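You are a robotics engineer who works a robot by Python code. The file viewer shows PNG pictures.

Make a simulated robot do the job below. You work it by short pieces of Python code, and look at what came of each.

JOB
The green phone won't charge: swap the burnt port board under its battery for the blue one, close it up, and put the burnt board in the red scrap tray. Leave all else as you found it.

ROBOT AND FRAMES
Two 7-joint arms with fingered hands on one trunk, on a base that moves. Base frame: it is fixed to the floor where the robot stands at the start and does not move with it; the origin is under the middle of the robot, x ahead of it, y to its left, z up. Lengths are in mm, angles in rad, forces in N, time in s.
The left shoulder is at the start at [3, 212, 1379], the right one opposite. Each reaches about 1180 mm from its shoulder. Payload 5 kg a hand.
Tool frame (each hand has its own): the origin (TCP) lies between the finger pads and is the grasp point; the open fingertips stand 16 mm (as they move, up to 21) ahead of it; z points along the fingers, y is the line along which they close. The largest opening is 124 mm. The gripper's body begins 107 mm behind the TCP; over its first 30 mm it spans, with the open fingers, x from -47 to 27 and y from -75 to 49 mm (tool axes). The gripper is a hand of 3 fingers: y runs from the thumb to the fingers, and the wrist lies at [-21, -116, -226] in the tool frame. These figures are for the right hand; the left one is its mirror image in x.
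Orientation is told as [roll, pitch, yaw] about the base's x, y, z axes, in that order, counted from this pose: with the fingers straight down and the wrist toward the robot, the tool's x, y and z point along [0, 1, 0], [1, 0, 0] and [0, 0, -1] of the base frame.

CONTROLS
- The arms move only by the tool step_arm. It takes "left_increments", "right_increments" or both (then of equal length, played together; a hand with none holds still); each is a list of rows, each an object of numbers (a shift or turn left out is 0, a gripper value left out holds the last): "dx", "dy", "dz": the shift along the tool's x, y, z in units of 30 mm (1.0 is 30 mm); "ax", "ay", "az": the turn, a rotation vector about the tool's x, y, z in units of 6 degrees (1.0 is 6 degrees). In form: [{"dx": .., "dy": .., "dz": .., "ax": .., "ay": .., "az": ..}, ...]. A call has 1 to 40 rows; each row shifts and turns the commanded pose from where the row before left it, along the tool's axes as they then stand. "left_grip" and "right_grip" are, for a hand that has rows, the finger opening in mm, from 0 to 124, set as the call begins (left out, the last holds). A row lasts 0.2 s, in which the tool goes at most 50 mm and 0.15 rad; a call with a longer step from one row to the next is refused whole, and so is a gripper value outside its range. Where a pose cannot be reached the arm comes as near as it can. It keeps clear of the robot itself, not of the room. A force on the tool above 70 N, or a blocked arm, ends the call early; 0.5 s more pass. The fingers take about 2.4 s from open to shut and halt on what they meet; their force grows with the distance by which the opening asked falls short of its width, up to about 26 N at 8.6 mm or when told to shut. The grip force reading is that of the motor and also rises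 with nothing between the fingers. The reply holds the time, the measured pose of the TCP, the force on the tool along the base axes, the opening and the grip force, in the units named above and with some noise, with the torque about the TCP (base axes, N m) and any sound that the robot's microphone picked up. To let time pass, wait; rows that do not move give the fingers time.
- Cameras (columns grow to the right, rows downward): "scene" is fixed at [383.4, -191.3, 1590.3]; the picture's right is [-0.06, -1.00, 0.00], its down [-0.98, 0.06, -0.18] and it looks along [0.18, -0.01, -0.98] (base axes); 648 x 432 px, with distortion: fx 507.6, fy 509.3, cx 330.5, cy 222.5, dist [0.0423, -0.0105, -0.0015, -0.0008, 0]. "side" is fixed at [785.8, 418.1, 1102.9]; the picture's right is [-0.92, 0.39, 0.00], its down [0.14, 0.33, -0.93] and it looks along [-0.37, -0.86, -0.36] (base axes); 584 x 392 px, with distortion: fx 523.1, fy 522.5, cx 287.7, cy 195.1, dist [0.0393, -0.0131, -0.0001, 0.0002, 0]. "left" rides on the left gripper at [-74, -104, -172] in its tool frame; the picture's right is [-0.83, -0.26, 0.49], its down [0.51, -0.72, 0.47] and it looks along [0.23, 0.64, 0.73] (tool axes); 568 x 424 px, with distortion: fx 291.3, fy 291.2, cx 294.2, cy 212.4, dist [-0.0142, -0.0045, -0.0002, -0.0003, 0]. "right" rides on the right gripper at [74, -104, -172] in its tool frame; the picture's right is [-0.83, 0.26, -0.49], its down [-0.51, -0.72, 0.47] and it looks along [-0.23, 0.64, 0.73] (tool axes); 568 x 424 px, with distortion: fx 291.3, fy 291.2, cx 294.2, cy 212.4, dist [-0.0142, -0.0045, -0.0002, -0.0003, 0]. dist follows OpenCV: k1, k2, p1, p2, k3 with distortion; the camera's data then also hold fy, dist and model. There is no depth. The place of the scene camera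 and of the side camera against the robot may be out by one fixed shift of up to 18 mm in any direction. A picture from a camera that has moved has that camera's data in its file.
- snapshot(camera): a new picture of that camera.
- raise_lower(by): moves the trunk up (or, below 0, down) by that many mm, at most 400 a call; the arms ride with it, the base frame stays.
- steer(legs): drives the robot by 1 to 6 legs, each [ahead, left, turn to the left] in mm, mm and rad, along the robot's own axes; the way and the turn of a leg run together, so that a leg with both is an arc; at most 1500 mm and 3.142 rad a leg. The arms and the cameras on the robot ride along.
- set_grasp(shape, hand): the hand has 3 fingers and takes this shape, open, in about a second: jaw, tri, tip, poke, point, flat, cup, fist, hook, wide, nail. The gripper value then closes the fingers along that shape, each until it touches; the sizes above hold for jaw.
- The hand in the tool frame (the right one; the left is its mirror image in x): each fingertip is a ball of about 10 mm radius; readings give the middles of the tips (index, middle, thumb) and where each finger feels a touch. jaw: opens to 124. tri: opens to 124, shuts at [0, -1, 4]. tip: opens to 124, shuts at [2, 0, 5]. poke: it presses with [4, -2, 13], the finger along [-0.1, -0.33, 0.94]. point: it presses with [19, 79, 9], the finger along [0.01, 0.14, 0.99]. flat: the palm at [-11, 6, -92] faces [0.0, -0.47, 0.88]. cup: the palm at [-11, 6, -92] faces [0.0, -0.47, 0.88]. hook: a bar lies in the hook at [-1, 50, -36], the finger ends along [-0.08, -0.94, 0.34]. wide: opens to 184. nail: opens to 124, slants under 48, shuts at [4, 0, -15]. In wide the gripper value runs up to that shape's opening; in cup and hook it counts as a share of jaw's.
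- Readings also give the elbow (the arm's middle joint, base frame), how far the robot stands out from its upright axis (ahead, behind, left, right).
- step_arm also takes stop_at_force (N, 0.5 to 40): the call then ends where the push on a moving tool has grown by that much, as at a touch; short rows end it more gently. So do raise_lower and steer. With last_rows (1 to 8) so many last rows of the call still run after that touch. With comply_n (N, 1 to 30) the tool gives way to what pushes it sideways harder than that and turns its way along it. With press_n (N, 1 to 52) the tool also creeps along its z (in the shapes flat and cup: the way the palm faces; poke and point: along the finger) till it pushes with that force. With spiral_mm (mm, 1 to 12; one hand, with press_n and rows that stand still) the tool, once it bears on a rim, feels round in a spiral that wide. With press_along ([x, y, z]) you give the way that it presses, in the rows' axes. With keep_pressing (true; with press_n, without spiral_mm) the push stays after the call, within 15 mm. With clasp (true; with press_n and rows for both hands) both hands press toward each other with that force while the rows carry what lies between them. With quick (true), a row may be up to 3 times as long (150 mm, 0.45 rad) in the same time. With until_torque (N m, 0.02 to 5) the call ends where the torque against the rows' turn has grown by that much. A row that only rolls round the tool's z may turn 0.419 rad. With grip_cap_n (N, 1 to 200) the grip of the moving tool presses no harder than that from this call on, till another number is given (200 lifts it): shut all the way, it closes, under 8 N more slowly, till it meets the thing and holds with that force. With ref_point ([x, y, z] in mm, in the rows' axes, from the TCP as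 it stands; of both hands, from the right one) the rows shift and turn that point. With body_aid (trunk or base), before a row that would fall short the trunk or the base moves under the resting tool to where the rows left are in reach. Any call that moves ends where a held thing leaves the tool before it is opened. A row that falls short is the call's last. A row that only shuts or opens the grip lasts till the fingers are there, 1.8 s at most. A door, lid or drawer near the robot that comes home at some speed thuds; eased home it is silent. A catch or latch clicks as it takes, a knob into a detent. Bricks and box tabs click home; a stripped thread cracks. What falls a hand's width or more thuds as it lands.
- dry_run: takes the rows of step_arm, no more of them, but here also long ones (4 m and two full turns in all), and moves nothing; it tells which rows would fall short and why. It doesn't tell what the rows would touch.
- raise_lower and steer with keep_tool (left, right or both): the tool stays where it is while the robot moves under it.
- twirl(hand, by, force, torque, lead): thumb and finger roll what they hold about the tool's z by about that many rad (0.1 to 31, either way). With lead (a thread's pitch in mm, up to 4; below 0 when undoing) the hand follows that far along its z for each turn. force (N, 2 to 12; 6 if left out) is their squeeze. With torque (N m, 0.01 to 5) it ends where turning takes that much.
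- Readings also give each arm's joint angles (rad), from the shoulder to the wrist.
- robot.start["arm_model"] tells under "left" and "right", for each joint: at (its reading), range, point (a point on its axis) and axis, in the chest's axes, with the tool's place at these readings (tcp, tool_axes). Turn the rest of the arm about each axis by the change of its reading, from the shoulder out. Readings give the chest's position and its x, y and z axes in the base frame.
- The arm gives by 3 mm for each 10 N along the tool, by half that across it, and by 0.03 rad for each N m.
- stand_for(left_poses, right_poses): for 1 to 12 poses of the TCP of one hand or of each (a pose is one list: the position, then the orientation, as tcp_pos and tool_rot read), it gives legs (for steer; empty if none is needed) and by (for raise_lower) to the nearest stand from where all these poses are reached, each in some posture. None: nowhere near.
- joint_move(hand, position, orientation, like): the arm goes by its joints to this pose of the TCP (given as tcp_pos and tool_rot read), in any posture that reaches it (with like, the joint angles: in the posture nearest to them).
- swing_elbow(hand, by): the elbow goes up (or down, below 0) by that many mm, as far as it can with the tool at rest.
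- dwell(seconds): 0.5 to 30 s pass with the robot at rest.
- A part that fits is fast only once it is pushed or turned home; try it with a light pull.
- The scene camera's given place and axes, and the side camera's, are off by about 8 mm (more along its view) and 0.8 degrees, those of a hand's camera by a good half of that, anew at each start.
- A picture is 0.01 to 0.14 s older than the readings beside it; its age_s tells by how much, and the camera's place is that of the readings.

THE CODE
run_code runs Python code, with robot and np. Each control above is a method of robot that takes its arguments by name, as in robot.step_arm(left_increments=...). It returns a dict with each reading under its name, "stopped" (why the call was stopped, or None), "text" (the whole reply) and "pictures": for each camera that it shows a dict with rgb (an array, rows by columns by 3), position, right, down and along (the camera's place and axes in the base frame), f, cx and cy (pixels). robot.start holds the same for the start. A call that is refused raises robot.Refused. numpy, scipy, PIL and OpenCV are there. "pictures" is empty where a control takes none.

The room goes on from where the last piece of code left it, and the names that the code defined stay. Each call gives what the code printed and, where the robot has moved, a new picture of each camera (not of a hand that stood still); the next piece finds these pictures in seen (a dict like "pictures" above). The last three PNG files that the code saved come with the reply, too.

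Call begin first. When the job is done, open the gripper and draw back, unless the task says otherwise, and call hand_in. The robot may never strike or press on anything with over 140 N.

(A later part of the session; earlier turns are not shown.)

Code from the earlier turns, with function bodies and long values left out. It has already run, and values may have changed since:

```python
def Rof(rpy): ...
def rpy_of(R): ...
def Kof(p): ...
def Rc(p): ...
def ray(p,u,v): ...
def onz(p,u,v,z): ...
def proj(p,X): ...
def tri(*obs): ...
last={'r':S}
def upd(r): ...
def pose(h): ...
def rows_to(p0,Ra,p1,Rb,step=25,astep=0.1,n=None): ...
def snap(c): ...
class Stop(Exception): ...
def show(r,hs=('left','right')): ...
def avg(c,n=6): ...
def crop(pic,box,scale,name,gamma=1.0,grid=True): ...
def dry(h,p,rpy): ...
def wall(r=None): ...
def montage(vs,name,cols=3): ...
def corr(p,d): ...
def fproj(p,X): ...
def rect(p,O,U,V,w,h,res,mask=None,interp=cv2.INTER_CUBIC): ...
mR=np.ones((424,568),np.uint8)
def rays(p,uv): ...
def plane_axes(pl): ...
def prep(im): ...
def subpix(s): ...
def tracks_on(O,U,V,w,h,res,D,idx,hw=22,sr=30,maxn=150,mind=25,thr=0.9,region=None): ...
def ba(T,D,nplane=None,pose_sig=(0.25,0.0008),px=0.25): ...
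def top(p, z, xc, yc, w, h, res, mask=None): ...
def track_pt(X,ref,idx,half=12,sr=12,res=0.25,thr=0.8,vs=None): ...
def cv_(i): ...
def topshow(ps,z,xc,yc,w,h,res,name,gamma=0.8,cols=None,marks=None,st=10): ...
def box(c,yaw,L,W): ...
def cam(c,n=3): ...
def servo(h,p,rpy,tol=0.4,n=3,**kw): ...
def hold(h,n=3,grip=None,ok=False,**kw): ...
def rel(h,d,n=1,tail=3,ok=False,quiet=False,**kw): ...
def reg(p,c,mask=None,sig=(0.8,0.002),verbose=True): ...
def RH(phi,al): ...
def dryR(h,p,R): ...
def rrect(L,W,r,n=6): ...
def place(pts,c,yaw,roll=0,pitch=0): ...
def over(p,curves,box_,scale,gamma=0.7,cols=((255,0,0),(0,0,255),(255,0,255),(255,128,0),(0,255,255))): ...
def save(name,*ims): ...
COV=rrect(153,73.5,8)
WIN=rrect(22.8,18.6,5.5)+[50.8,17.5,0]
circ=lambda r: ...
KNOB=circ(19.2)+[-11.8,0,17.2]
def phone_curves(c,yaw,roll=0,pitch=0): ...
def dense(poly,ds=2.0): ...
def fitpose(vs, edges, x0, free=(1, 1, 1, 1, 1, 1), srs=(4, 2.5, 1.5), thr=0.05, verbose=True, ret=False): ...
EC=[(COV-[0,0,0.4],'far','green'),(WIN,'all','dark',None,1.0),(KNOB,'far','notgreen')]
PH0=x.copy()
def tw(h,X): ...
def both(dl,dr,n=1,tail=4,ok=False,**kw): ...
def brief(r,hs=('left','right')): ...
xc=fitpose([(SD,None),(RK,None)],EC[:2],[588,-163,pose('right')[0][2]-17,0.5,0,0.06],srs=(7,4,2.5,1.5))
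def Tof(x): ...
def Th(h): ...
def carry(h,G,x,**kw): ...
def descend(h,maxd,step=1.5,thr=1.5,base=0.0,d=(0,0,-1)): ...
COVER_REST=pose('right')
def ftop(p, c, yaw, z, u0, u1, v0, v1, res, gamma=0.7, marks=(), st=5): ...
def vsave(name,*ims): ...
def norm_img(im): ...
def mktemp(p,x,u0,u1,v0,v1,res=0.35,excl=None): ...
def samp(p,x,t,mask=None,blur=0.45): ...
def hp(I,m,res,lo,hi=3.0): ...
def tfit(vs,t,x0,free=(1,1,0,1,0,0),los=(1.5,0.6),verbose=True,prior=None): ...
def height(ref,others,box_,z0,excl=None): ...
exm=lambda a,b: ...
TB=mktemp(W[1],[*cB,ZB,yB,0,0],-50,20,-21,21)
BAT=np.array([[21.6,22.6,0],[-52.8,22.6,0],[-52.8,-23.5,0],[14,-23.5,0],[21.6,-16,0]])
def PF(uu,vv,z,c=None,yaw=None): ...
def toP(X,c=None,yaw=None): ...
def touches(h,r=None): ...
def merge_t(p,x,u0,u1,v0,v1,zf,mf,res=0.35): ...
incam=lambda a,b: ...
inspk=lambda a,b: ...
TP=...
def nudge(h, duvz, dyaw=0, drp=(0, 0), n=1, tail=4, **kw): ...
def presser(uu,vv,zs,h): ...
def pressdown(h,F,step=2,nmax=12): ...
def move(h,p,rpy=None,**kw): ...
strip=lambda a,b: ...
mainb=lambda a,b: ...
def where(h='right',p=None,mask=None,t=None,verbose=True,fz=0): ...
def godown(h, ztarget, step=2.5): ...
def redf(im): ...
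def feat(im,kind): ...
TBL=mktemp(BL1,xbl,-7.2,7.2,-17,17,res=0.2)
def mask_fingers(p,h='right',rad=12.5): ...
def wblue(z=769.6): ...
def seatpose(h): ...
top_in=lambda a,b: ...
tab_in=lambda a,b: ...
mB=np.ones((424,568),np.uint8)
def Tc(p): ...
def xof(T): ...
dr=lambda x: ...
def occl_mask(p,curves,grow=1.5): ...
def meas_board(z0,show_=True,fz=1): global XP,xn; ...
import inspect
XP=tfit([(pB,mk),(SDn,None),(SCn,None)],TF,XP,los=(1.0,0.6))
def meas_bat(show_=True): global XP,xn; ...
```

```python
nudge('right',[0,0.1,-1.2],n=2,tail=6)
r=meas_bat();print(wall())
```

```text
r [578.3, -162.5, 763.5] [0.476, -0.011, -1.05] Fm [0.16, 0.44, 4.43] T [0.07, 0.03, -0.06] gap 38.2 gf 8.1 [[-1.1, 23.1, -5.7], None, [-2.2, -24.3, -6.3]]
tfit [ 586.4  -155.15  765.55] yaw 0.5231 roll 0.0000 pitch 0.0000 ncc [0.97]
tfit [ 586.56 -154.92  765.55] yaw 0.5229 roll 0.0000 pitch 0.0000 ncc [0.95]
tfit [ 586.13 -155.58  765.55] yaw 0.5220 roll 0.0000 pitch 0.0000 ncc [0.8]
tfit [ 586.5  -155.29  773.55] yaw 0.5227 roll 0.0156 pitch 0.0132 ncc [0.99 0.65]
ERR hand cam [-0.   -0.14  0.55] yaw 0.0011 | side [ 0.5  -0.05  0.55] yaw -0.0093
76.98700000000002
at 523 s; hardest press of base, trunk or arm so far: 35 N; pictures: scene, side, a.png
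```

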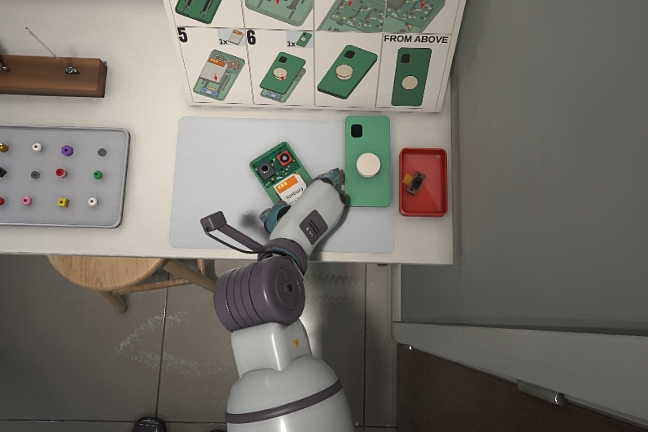

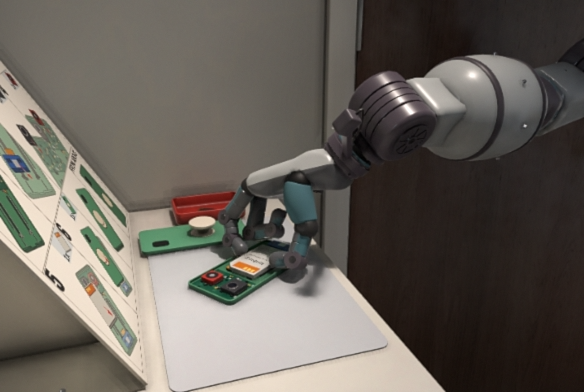

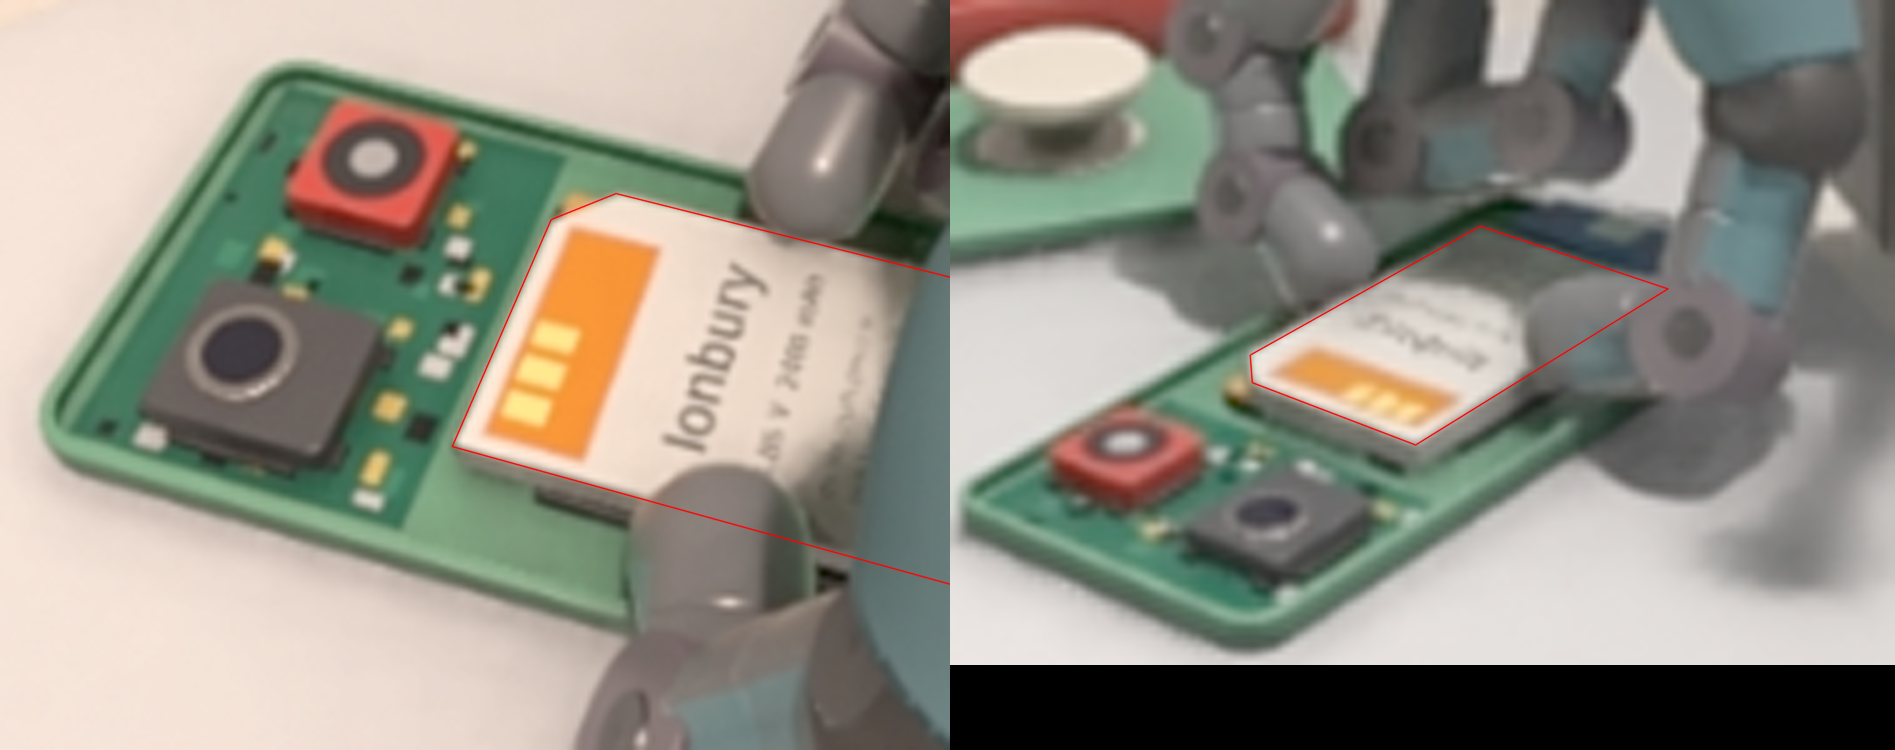

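```python
nudge('right',[0,0,1.3],n=2,tail=3)
r=hold('right',5,grip=44,ok=True);print(r.get('heard'))
r=meas_bat();print(wall())
```

```text
r [578.3, -162.2, 764.0] [0.477, -0.013, -1.048] Fm [-0.11, -1.05, 1.62] T [0.05, 0.03, -0.03] gap 37.8 gf 7.8 [[-1.8, 23.3, -6.5], None, [-2.2, -22.8, -6.2]]
t 526.2 stopped: None
  right pos [578.4, -162.5, 763.8] rot [0.477, -0.013, -1.048] F [1.8, -2.6, 2.2] T [0.08, 0.04, 0.03] gap 45.4 gf 0.2 elb [-25.7, -185.7, 960.8]
  * left_mean force [-0.13, 0.25, 0.05]
  * right_mean force [0.51, -1.01, 1.72]
  * right_touch [None, None, [-2.3, -30.9, -6.1]]
  tips [[4.2, 32.1, -13.1], [-13.0, -2.2, -69.5], [3.1, -33.9, -16.7]]
None
tfit [ 586.05 -154.55  765.55] yaw 0.5214 roll 0.0000 pitch 0.0000 ncc [0.97]
tfit [ 586.18 -154.26  765.55] yaw 0.5203 roll 0.0000 pitch 0.0000 ncc [0.95]
tfit [ 585.77 -154.96  765.55] yaw 0.5188 roll 0.0000 pitch 0.0000 ncc [0.8]
tfit [ 585.89 -154.48  773.28] yaw 0.5288 roll 0.0026 pitch 0.0100 ncc [0.99 0.67]
ERR hand cam [-0.13  0.2   0.28] yaw 0.0066 | side [0.38 0.14 0.28] yaw 0.0079
76.98700000000002
at 526 s; hardest press of base, trunk or arm so far: 35 N; pictures: scene, right, side, a.png
```

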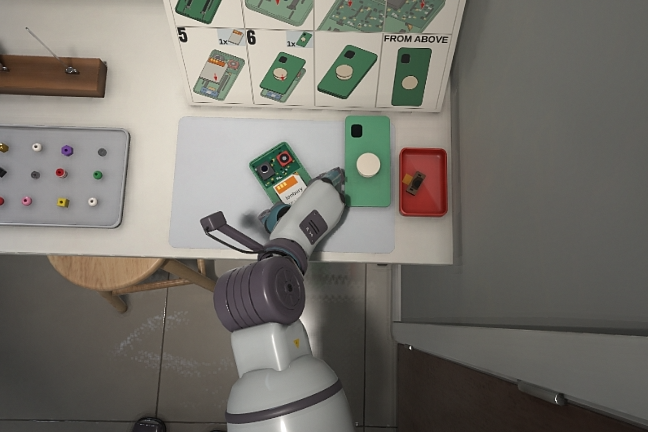

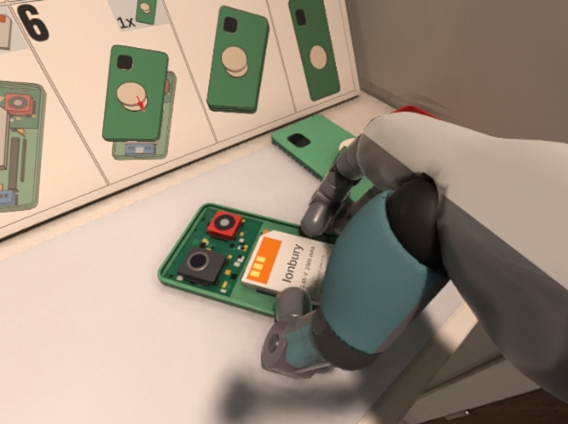

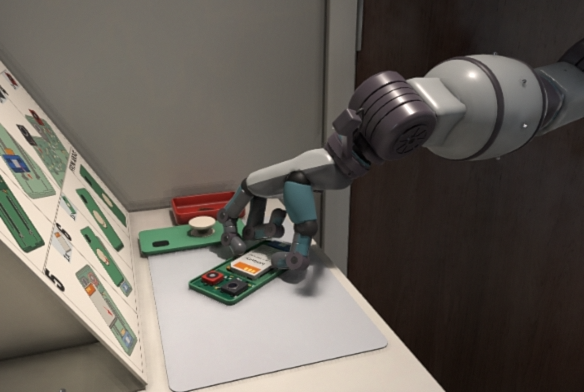

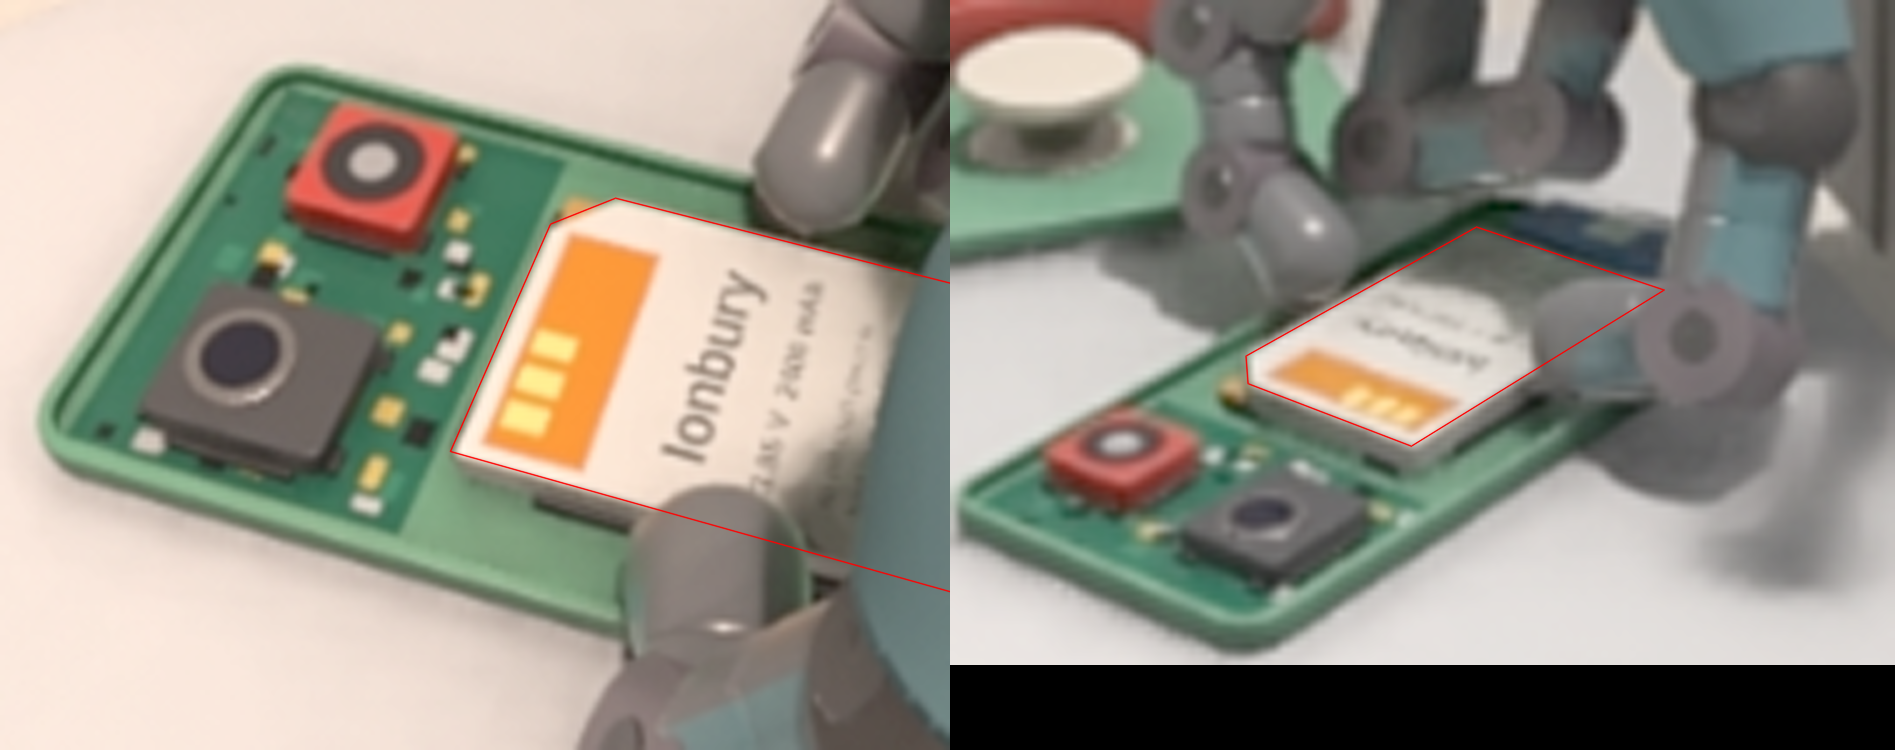

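```python
nudge('right',[0,0,4],n=3,tail=1)
nudge('right',[0,0,26],n=4,tail=0)
nudge('right',[-30,10,5],n=2,tail=0);print(wall())
if wall()<80: upd(robot.swing_elbow(hand='right',by=-30));print(wall())
nudge('right',[-35,5,0],n=2,tail=4);print(wall())
pB2=reg(cam('right',5),'right',verbose=False);SDn=cam('side',8);SCn=cam('scene',6)
mk=mR*mB*mask_fingers(pB2)
XP=tfit([(pB2,mk),(SDn,None),(SCn,None)],TP,XP,los=(1.0,0.6));cB=XP[:2].copy();yB=XP[3]
xx=tfit([(pB2,mk),(SDn,None),(SCn,None)],TP,XP,free=(1,1,1,1,0,0),los=(1.0,0.6))
xb=tfit([(pB2,mk),(SDn,None),(SCn,None)],TB,np.r_[cB,773,yB,0,0],free=(1,1,1,1,1,1),los=(1.0,0.6));print('bat',toP(xb[:3]),xb[3]-yB)
xb=tfit([(pB2,mk),(SDn,None),(SCn,None)],TBL,np.r_[PF(-65,0,773.4),yB,0,0],free=(1,1,1,1,1,1),los=(1.0,0.7));print('board',toP(xb[:3]),xb[3]-yB)
c=fproj(SDn,PF(0,0,770)[None])[0].astype(int)
save('a.png',over(SDn,[],(c[0]-65,c[1]-40,c[0]+65,c[1]+40),8,0.6),ftop(pB2,cB,yB,773,-85,85,-45,45,0.18,marks=[BAT]))
```

```text
r [579.0, -162.0, 768.9] [0.477, -0.014, -1.046] Fm None T [-0.01, 0.01, 0.0] gap 44.0 gf 0.1 None
  r [578.7, -161.6, 795.4] [0.477, -0.012, -1.047] Fm None T [0.04, -0.04, 0.03] gap 43.2 gf 0.1 None
  r [546.6, -167.3, 800.6] [0.479, -0.014, -1.049] Fm None T [0.0, 0.01, 0.0] gap 43.2 gf 0.1 None
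57.38799999999998
108.762
  r [513.6, -181.7, 797.9] [0.476, -0.013, -1.048] Fm [0.09, 0.05, 0.08] T [-0.01, -0.03, 0.0] gap 43.2 gf 0.0 None
95.22799999999998
tfit [ 585.59 -153.78  765.55] yaw 0.5161 roll 0.0000 pitch 0.0000 ncc [0.88 0.74 0.92]
tfit [ 585.5  -153.68  765.9 ] yaw 0.5164 roll 0.0000 pitch 0.0000 ncc [0.88 0.78 0.93]
tfit [ 585.46 -153.76  773.43] yaw 0.5233 roll -0.0010 pitch 0.0063 ncc [0.96 0.81 0.92]
bat [[ -0.11   0.08 773.43]] 0.007142189710741098
tfit [ 529.37 -186.32  773.46] yaw 0.5261 roll -0.0057 pitch 0.0041 ncc [0.96 0.76 0.9 ]
board [[-64.96  -0.55 773.46]] 0.009988604591154804
at 532 s; hardest press of base, trunk or arm so far: 35 N; pictures: scene, right, side, a.png
```

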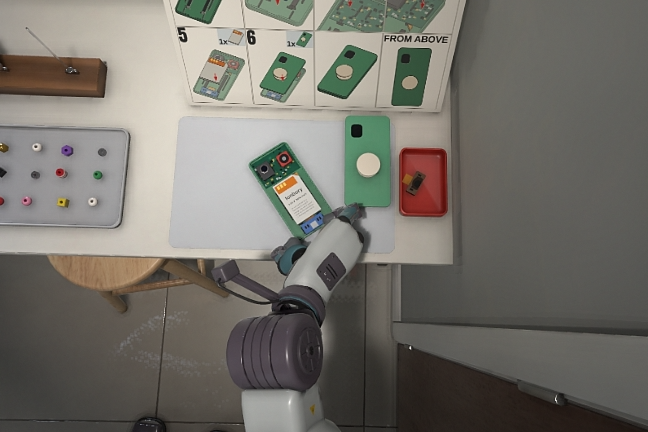

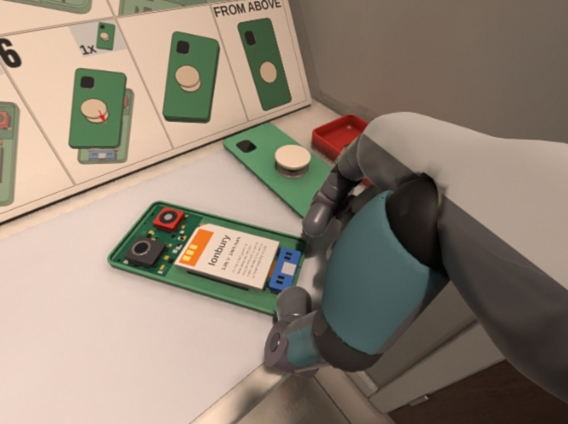

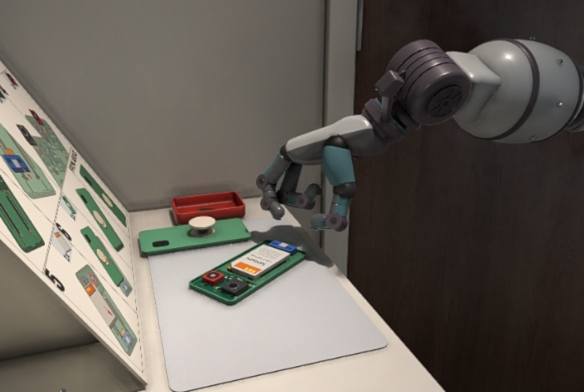

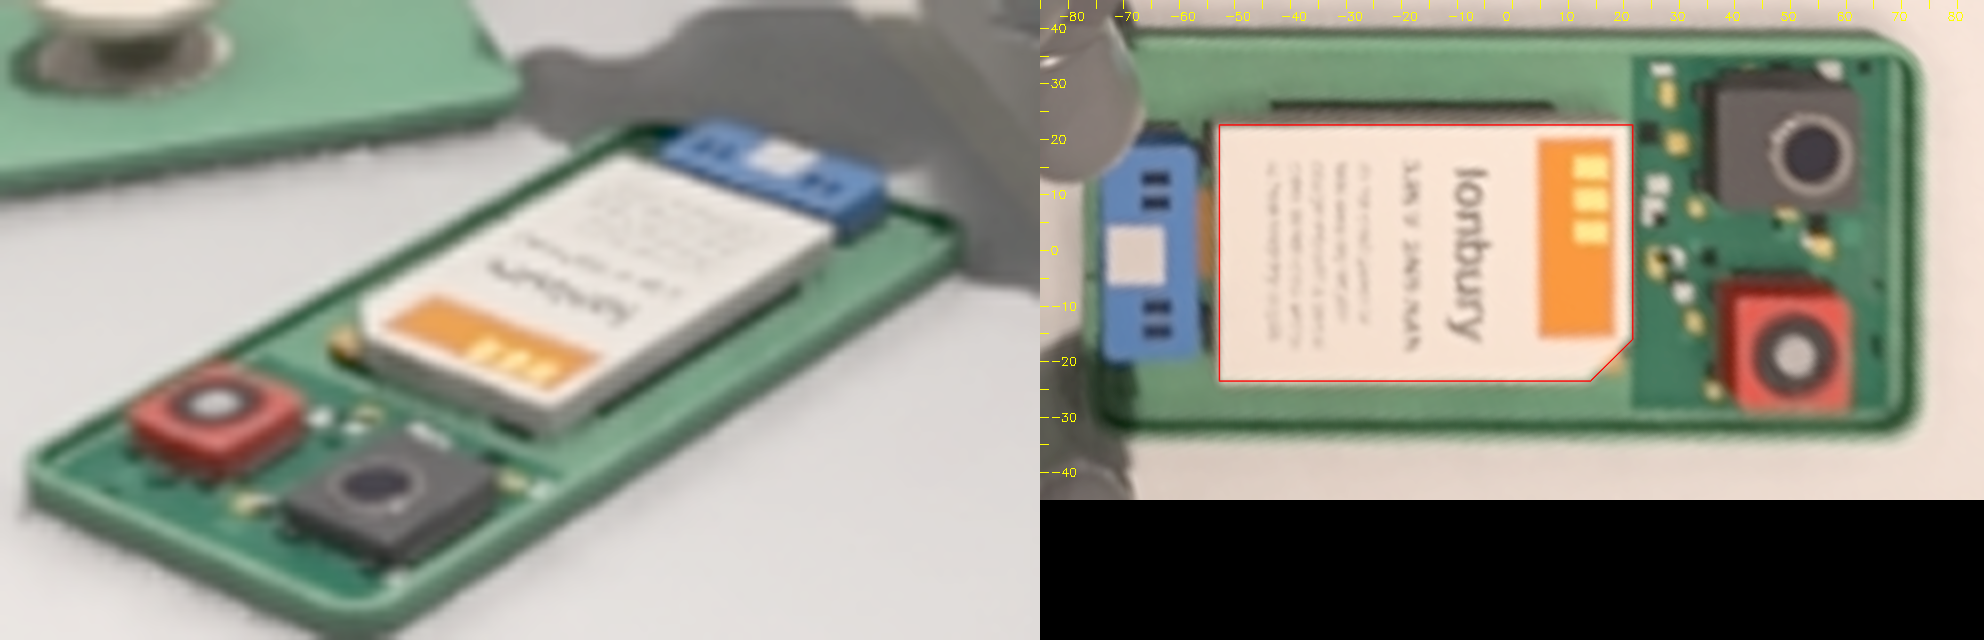

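```python
Rp=RH(yB,-0.25)
move('right',PF(-30,5,850),Rp,quiet=True);print(wall())
r=upd(robot.set_grasp(shape='poke',hand='right'));print(r['right_fingertips'],r['stopped'])
hold('right',3,grip_cap_n=200)
tip=np.array(last['r']['right_fingertips'][0])
tp=PF(-15.6,-0.5,773.2+10+12)-Rp@tip
move('right',tp,Rp,tail=3);print(wall())
```

```text
101.59999999999997
[[3.3, 4.6, 5.3], [-13.4, -4.1, -50.3], [17.0, -1.2, -44.7]] None
t 536.4 stopped: None
  right pos [556.3, -164.9, 849.3] rot [0.248, 0.0, -1.048] F [0.4, -0.4, -0.3] T [0.01, 0.03, -0.04] gap 0.0 gf 0.0 elb [10.0, -164.3, 951.9]
  * left_mean force [0.37, -0.37, 0.21]
  * right_mean force [-0.28, -0.19, 0.12]
  tips [[5.1, 1.0, 4.1], [-12.2, -3.5, -57.3], [8.2, -3.7, -49.7]]
t 538.4 stopped: None
  right pos [566.1, -164.9, 796.1] rot [0.257, -0.004, -1.057] F [-0.6, -0.8, 1.9] T [-0.02, -0.02, -0.02] gap 0.0 gf 0.0 elb [7.1, -154.6, 943.3]
  * left_mean force [-0.31, 0.01, -0.18]
  * right_mean force [0.3, -0.15, -0.11]
111.03900000000002
at 538 s; hardest press of base, trunk or arm so far: 35 N; pictures: scene, right, side
```

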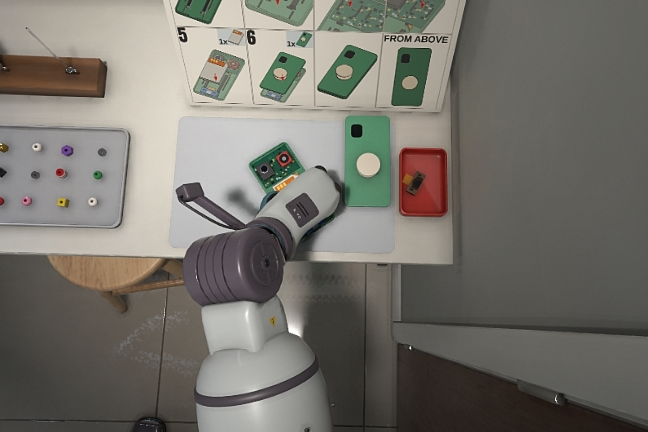

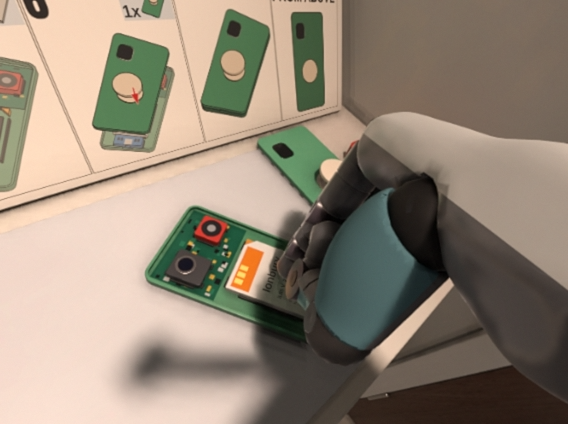

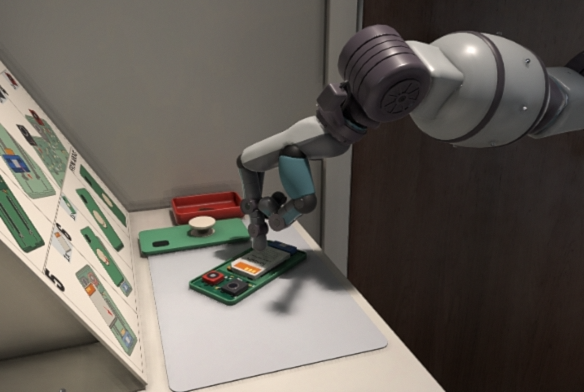

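```python
nudge('right',[0,0,-7],n=3,tail=3)
r=pressdown('right',8,step=1.8,nmax=9)
p=reg(cam('right',4),'right',verbose=False);SD=cam('side',5)
mk=mR*mB*mask_fingers(p)
xf=tfit([(p,mk),(SD,None)],TP,XP,free=(1,1,1,1,0,0),los=(1.0,0.6))
xb=tfit([(p,mk),(SD,None)],TB,np.r_[cB,773,yB,0,0],free=(1,1,1,1,0,0),los=(1.0,0.6));print('bat',toP(xb[:3],xf,xf[3]),xb[3]-xf[3])
```

```text
r [564.2, -164.9, 789.9] [0.257, -0.004, -1.057] Fm [-0.18, -0.09, -0.07] T [0.0, 0.01, 0.0] gap 0.0 gf 0.0 None
  r [565.0, -165.8, 788.6] [0.257, -0.004, -1.057] Fm [0.05, 0.07, -0.1] T [-0.01, 0.01, 0.01] gap 0.0 gf 0.0 None
     []
  r [565.5, -165.9, 786.9] [0.257, -0.004, -1.057] Fm [-0.23, -0.01, -0.31] T [-0.04, -0.03, -0.01] gap 0.0 gf 0.1 None
     []
  r [565.2, -166.0, 786.5] [0.257, -0.006, -1.057] Fm [-0.02, -0.12, 2.61] T [0.01, 0.01, -0.05] gap 0.0 gf 0.1 [[-3.7, 4.1, 13.4], None, None]
     [[-23.9, -4.7, 772.6], None, None]
  r [565.5, -166.3, 787.0] [0.26, -0.006, -1.059] Fm [0.71, -0.91, 7.84] T [-0.04, -0.02, 0.0] gap 0.0 gf 0.1 [[-3.3, 3.6, 12.9], None, None]
     [[-23.5, -4.7, 773.7], None, None]
  r [566.4, -165.9, 785.7] [0.26, -0.008, -1.059] Fm [-0.22, -1.25, 9.71] T [-0.04, 0.02, 0.01] gap 0.0 gf 0.1 [[-3.4, 3.3, 13.2], None, None]
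     [[-22.6, -4.5, 772.1], None, None]
tfit [ 585.51 -153.65  765.82] yaw 0.5159 roll 0.0000 pitch 0.0000 ncc [0.98 0.78]
tfit [ 585.45 -153.53  773.35] yaw 0.5209 roll 0.0000 pitch 0.0000 ncc [0.96 0.67]
bat [[  0.01   0.13 773.35]] 0.005019431604001756
at 546 s; hardest press of base, trunk or arm so far: 35 N; pictures: scene, right, side
```

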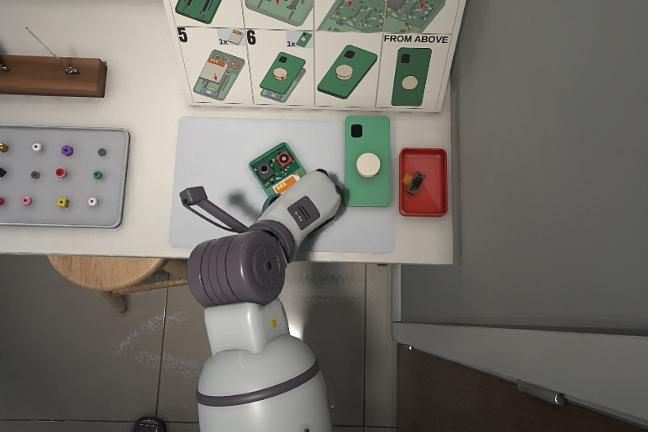

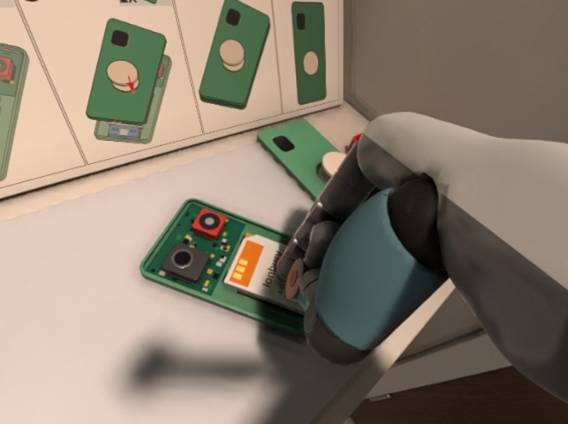

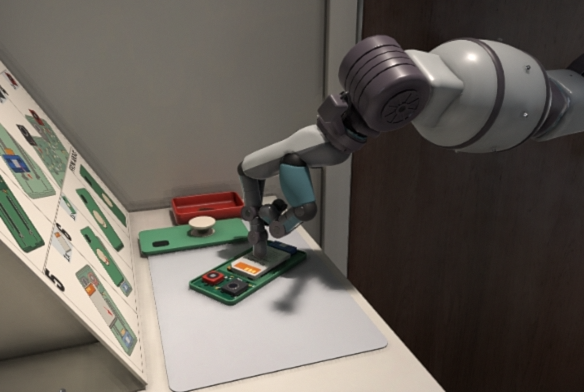

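```python
nudge('right',[0,0,7],n=6,tail=1)
nudge('right',[0,0,55],n=4,tail=2);print(wall())
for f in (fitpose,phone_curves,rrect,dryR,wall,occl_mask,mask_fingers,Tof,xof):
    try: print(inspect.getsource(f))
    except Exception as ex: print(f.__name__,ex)
print('COV',COV if np.size(COV)<20 else np.shape(COV),'PH0',PH0,'COVER_REST',COVER_REST)
for e in EC: print(type(e), [np.shape(a) for a in e] if isinstance(e,(tuple,list)) else np.shape(e))
```

```text
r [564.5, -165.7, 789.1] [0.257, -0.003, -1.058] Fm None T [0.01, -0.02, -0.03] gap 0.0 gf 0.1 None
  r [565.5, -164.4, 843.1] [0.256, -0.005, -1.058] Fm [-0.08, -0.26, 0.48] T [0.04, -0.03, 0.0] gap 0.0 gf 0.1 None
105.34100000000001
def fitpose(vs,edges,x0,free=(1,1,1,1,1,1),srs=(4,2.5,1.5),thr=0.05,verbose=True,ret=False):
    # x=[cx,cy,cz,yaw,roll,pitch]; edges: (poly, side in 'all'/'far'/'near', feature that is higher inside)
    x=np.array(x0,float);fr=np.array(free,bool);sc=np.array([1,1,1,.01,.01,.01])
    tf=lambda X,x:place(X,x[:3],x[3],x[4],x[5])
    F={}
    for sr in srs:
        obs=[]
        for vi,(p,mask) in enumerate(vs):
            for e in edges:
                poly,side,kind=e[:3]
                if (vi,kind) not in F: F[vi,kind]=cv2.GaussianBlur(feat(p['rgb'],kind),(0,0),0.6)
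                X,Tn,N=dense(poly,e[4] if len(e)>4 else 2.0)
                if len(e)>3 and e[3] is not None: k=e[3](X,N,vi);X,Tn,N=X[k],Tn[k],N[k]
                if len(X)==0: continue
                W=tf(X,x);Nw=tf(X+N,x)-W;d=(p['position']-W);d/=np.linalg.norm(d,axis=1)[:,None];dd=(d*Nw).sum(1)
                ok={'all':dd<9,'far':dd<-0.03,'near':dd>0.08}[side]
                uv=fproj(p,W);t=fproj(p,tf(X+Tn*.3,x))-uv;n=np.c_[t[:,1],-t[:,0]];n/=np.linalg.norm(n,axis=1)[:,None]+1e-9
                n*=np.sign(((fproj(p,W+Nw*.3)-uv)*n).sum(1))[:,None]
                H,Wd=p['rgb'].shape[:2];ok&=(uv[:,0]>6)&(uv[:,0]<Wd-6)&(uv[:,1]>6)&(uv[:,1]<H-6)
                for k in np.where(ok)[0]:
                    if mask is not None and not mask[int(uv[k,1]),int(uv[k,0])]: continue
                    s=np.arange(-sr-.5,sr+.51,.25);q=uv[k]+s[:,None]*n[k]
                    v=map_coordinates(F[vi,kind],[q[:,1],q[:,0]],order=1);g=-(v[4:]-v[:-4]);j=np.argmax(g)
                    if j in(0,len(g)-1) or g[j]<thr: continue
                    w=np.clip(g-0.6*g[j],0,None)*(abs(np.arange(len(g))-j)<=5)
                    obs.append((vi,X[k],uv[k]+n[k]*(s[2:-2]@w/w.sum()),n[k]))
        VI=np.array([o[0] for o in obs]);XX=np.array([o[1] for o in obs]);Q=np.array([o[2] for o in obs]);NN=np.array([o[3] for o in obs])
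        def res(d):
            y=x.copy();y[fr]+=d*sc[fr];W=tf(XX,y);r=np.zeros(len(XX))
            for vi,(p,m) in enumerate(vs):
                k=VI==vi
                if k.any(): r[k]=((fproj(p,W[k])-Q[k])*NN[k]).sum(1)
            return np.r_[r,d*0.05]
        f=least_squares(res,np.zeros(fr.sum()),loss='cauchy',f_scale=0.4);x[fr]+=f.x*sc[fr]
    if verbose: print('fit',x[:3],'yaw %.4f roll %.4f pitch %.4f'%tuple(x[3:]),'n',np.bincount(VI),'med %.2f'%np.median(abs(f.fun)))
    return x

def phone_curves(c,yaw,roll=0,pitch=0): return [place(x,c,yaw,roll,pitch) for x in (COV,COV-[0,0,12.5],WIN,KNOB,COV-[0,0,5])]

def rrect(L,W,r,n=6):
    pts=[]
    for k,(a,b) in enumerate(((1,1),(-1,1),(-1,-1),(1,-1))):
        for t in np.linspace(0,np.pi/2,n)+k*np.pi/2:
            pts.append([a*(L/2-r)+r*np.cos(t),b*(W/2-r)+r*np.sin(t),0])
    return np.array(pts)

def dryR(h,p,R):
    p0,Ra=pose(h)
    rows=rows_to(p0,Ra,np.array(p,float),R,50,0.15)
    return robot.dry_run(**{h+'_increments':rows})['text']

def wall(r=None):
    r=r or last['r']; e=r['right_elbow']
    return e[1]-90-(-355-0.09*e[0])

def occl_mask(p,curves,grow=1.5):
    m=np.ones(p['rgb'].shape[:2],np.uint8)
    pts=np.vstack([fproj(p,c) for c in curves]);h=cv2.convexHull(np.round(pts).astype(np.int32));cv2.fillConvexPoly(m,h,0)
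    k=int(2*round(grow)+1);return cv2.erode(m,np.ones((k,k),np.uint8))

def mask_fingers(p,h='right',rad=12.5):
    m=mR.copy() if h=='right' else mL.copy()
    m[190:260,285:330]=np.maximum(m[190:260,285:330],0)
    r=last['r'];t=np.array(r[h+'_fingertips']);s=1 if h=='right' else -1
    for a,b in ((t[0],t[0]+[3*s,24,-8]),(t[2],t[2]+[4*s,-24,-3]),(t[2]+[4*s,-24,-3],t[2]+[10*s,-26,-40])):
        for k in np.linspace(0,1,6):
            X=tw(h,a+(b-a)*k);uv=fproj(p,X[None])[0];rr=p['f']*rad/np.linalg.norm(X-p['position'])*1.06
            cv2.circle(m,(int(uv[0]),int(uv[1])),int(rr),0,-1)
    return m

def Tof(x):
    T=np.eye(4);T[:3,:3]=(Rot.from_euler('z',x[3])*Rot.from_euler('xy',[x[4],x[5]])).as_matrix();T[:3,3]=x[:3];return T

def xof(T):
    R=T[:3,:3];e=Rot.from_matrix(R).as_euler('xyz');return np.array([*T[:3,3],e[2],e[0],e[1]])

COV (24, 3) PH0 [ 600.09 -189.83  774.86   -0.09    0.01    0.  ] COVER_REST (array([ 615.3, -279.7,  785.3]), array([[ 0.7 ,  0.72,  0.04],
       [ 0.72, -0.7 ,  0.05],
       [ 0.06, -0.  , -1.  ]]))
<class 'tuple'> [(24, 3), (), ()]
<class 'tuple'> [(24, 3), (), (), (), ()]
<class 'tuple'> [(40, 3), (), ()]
at 549 s; hardest press of base, trunk or arm so far: 35 N; pictures: scene, right, side
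```

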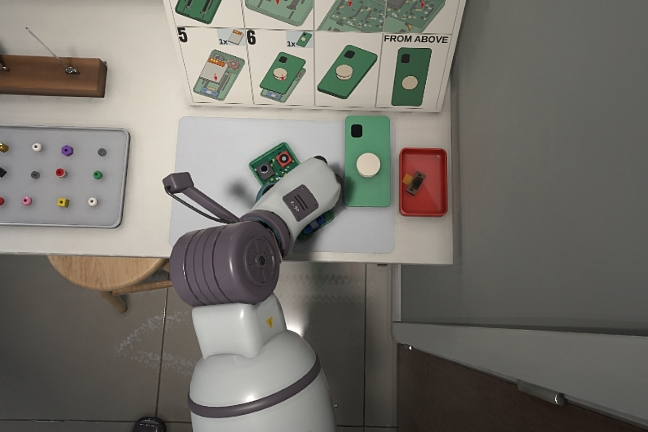

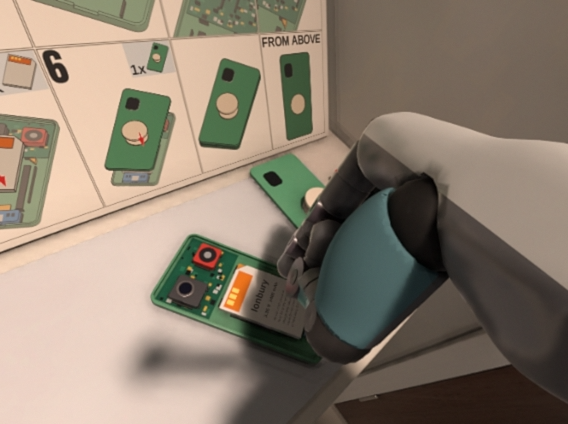

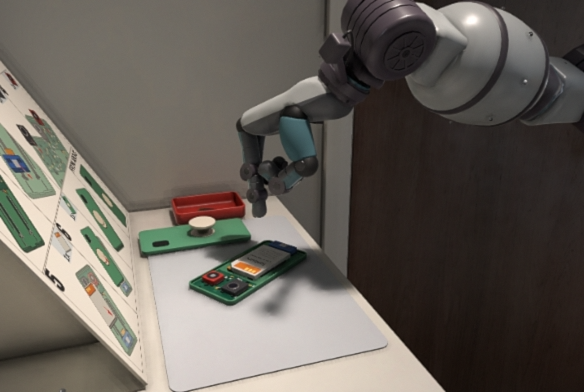

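```python
move('right',[530,-170,860],[0,0,-0.75],quiet=True);print(wall())
r=upd(robot.set_grasp(shape='tri',hand='right'));print(r['right_fingertips'],r['stopped'])
hold('right',8,grip=52)
move('right',[490,-195,850],[0,0,-0.6],tail=4);print(wall())
pC=reg(cam('right',5),'right',verbose=False);SDn=cam('side',8);SCn=cam('scene',6)
mk=mR*mask_fingers(pC)
XP=tfit([(pC,mk),(SDn,None),(SCn,None)],TP,XP,los=(1.0,0.6));cB=XP[:2].copy();yB=XP[3]
print(EC[0][1:],EC[1][1:],EC[2][1:]);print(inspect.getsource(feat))
print(COV.max(0),COV.min(0),WIN.mean(0),np.ptp(WIN,axis=0),KNOB.mean(0),np.ptp(KNOB,axis=0))
xc=fitpose([(SDn,None),(pC,mk),(SCn,None)],EC[:2],[628,-280,768.7,-0.085,0,0])
save('a.png',over(pC,[place(COV,xc[:3],*xc[3:]),place(WIN,xc[:3],*xc[3:]),place(KNOB,xc[:3],*xc[3:]),place(COV,PF(.5,-.6,768.3),yB)],(80,80,400,330),4))
```

```text
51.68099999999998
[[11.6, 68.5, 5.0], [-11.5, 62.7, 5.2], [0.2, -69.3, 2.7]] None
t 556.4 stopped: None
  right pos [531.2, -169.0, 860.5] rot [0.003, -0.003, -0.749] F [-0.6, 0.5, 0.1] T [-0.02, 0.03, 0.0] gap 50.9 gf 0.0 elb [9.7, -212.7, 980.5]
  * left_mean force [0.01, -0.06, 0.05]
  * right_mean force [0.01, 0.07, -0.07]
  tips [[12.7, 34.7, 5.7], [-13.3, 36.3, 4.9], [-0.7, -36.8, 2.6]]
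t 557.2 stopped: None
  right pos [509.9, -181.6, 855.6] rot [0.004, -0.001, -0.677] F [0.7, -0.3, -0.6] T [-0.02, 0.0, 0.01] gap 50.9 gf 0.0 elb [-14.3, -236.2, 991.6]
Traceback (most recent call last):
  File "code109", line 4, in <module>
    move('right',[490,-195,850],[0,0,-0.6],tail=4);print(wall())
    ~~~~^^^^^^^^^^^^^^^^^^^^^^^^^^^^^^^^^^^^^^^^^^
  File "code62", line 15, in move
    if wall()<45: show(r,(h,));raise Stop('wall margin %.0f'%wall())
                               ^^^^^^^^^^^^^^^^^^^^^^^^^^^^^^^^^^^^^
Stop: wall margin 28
at 557 s; hardest press of base, trunk or arm so far: 35 N; pictures: scene, right, side
```

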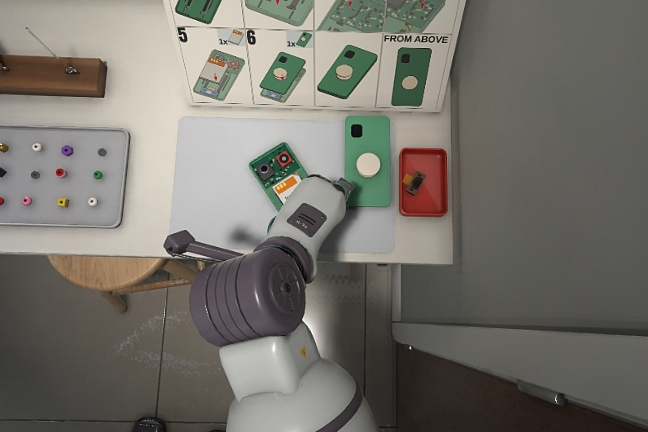

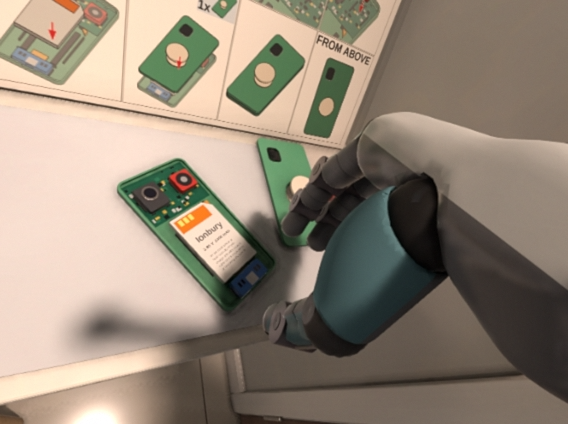

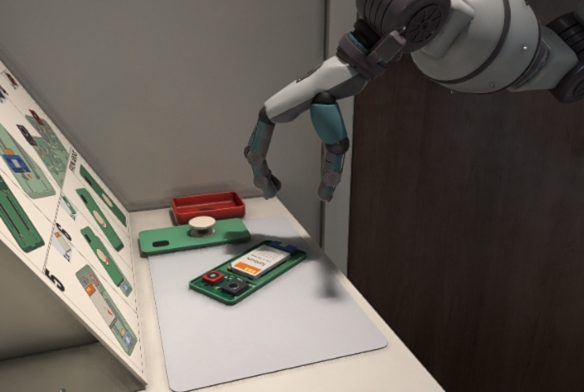

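```python
r=upd(robot.swing_elbow(hand='right',by=-50));show(r,('right',));print(wall(),r['right_joint angles'])
hold('right',3)
pC=reg(cam('right',5),'right',verbose=False);SDn=cam('side',8);SCn=cam('scene',6)
mk=mR*mask_fingers(pC)
XP=tfit([(pC,mk),(SDn,None),(SCn,None)],TP,XP,los=(1.0,0.6));cB=XP[:2].copy();yB=XP[3]
print(EC[0][1:],EC[1][1:],EC[2][1:])
print(COV.max(0),COV.min(0),WIN.mean(0),np.ptp(WIN,axis=0),KNOB.mean(0),np.ptp(KNOB,axis=0))
xc=fitpose([(SDn,None),(pC,mk),(SCn,None)],EC[:2],[628,-280,768.7,-0.085,0,0])
save('a.png',over(pC,[place(COV,xc[:3],*xc[3:]),place(WIN,xc[:3],*xc[3:]),place(KNOB,xc[:3],*xc[3:]),place(COV,PF(.5,-.6,768.3),yB)],(90,120,350,330),5))
```

```text
t 558.6 stopped: None
  right pos [509.7, -181.9, 855.3] rot [0.004, 0.001, -0.669] F [-0.7, 1.0, 0.0] T [0.03, 0.01, -0.03] gap 50.9 gf 0.1 elb [-15.0, -139.7, 941.7]
123.94999999999999 [0.215, 0.372, -0.176, 1.958, 0.003, -1.466, 0.67]
t 559.2 stopped: None
  right pos [509.9, -181.8, 855.6] rot [0.004, 0.001, -0.669] F [0.0, -0.8, 0.0] T [0.0, 0.03, 0.02] gap 50.9 gf 0.1 elb [-15.0, -139.7, 941.7]
  * left_mean force [-0.45, 0.05, 0.27]
  * right_mean force [-0.24, 0.03, 0.08]
  tips [[12.7, 34.7, 5.7], [-13.3, 36.3, 4.9], [-0.7, -36.8, 2.6]]
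tfit [ 585.58 -153.69  765.55] yaw 0.5163 roll 0.0000 pitch 0.0000 ncc [0.94 0.74 0.92]
('far', 'green') ('all', 'dark', None, 1.0) ('far', 'notgreen')
[76.5  36.75  0.  ] [-76.5  -36.75   0.  ] [50.8 17.5  0. ] [22.8 18.6  0. ] [-11.32  -0.    17.2 ] [38.34 38.37  0.  ]
fit [ 628.2  -281.15  769.43] yaw -0.0681 roll 0.0053 pitch -0.0107 n [139 127 183] med 0.14
at 559 s; hardest press of base, trunk or arm so far: 35 N; pictures: scene, side, a.png
```

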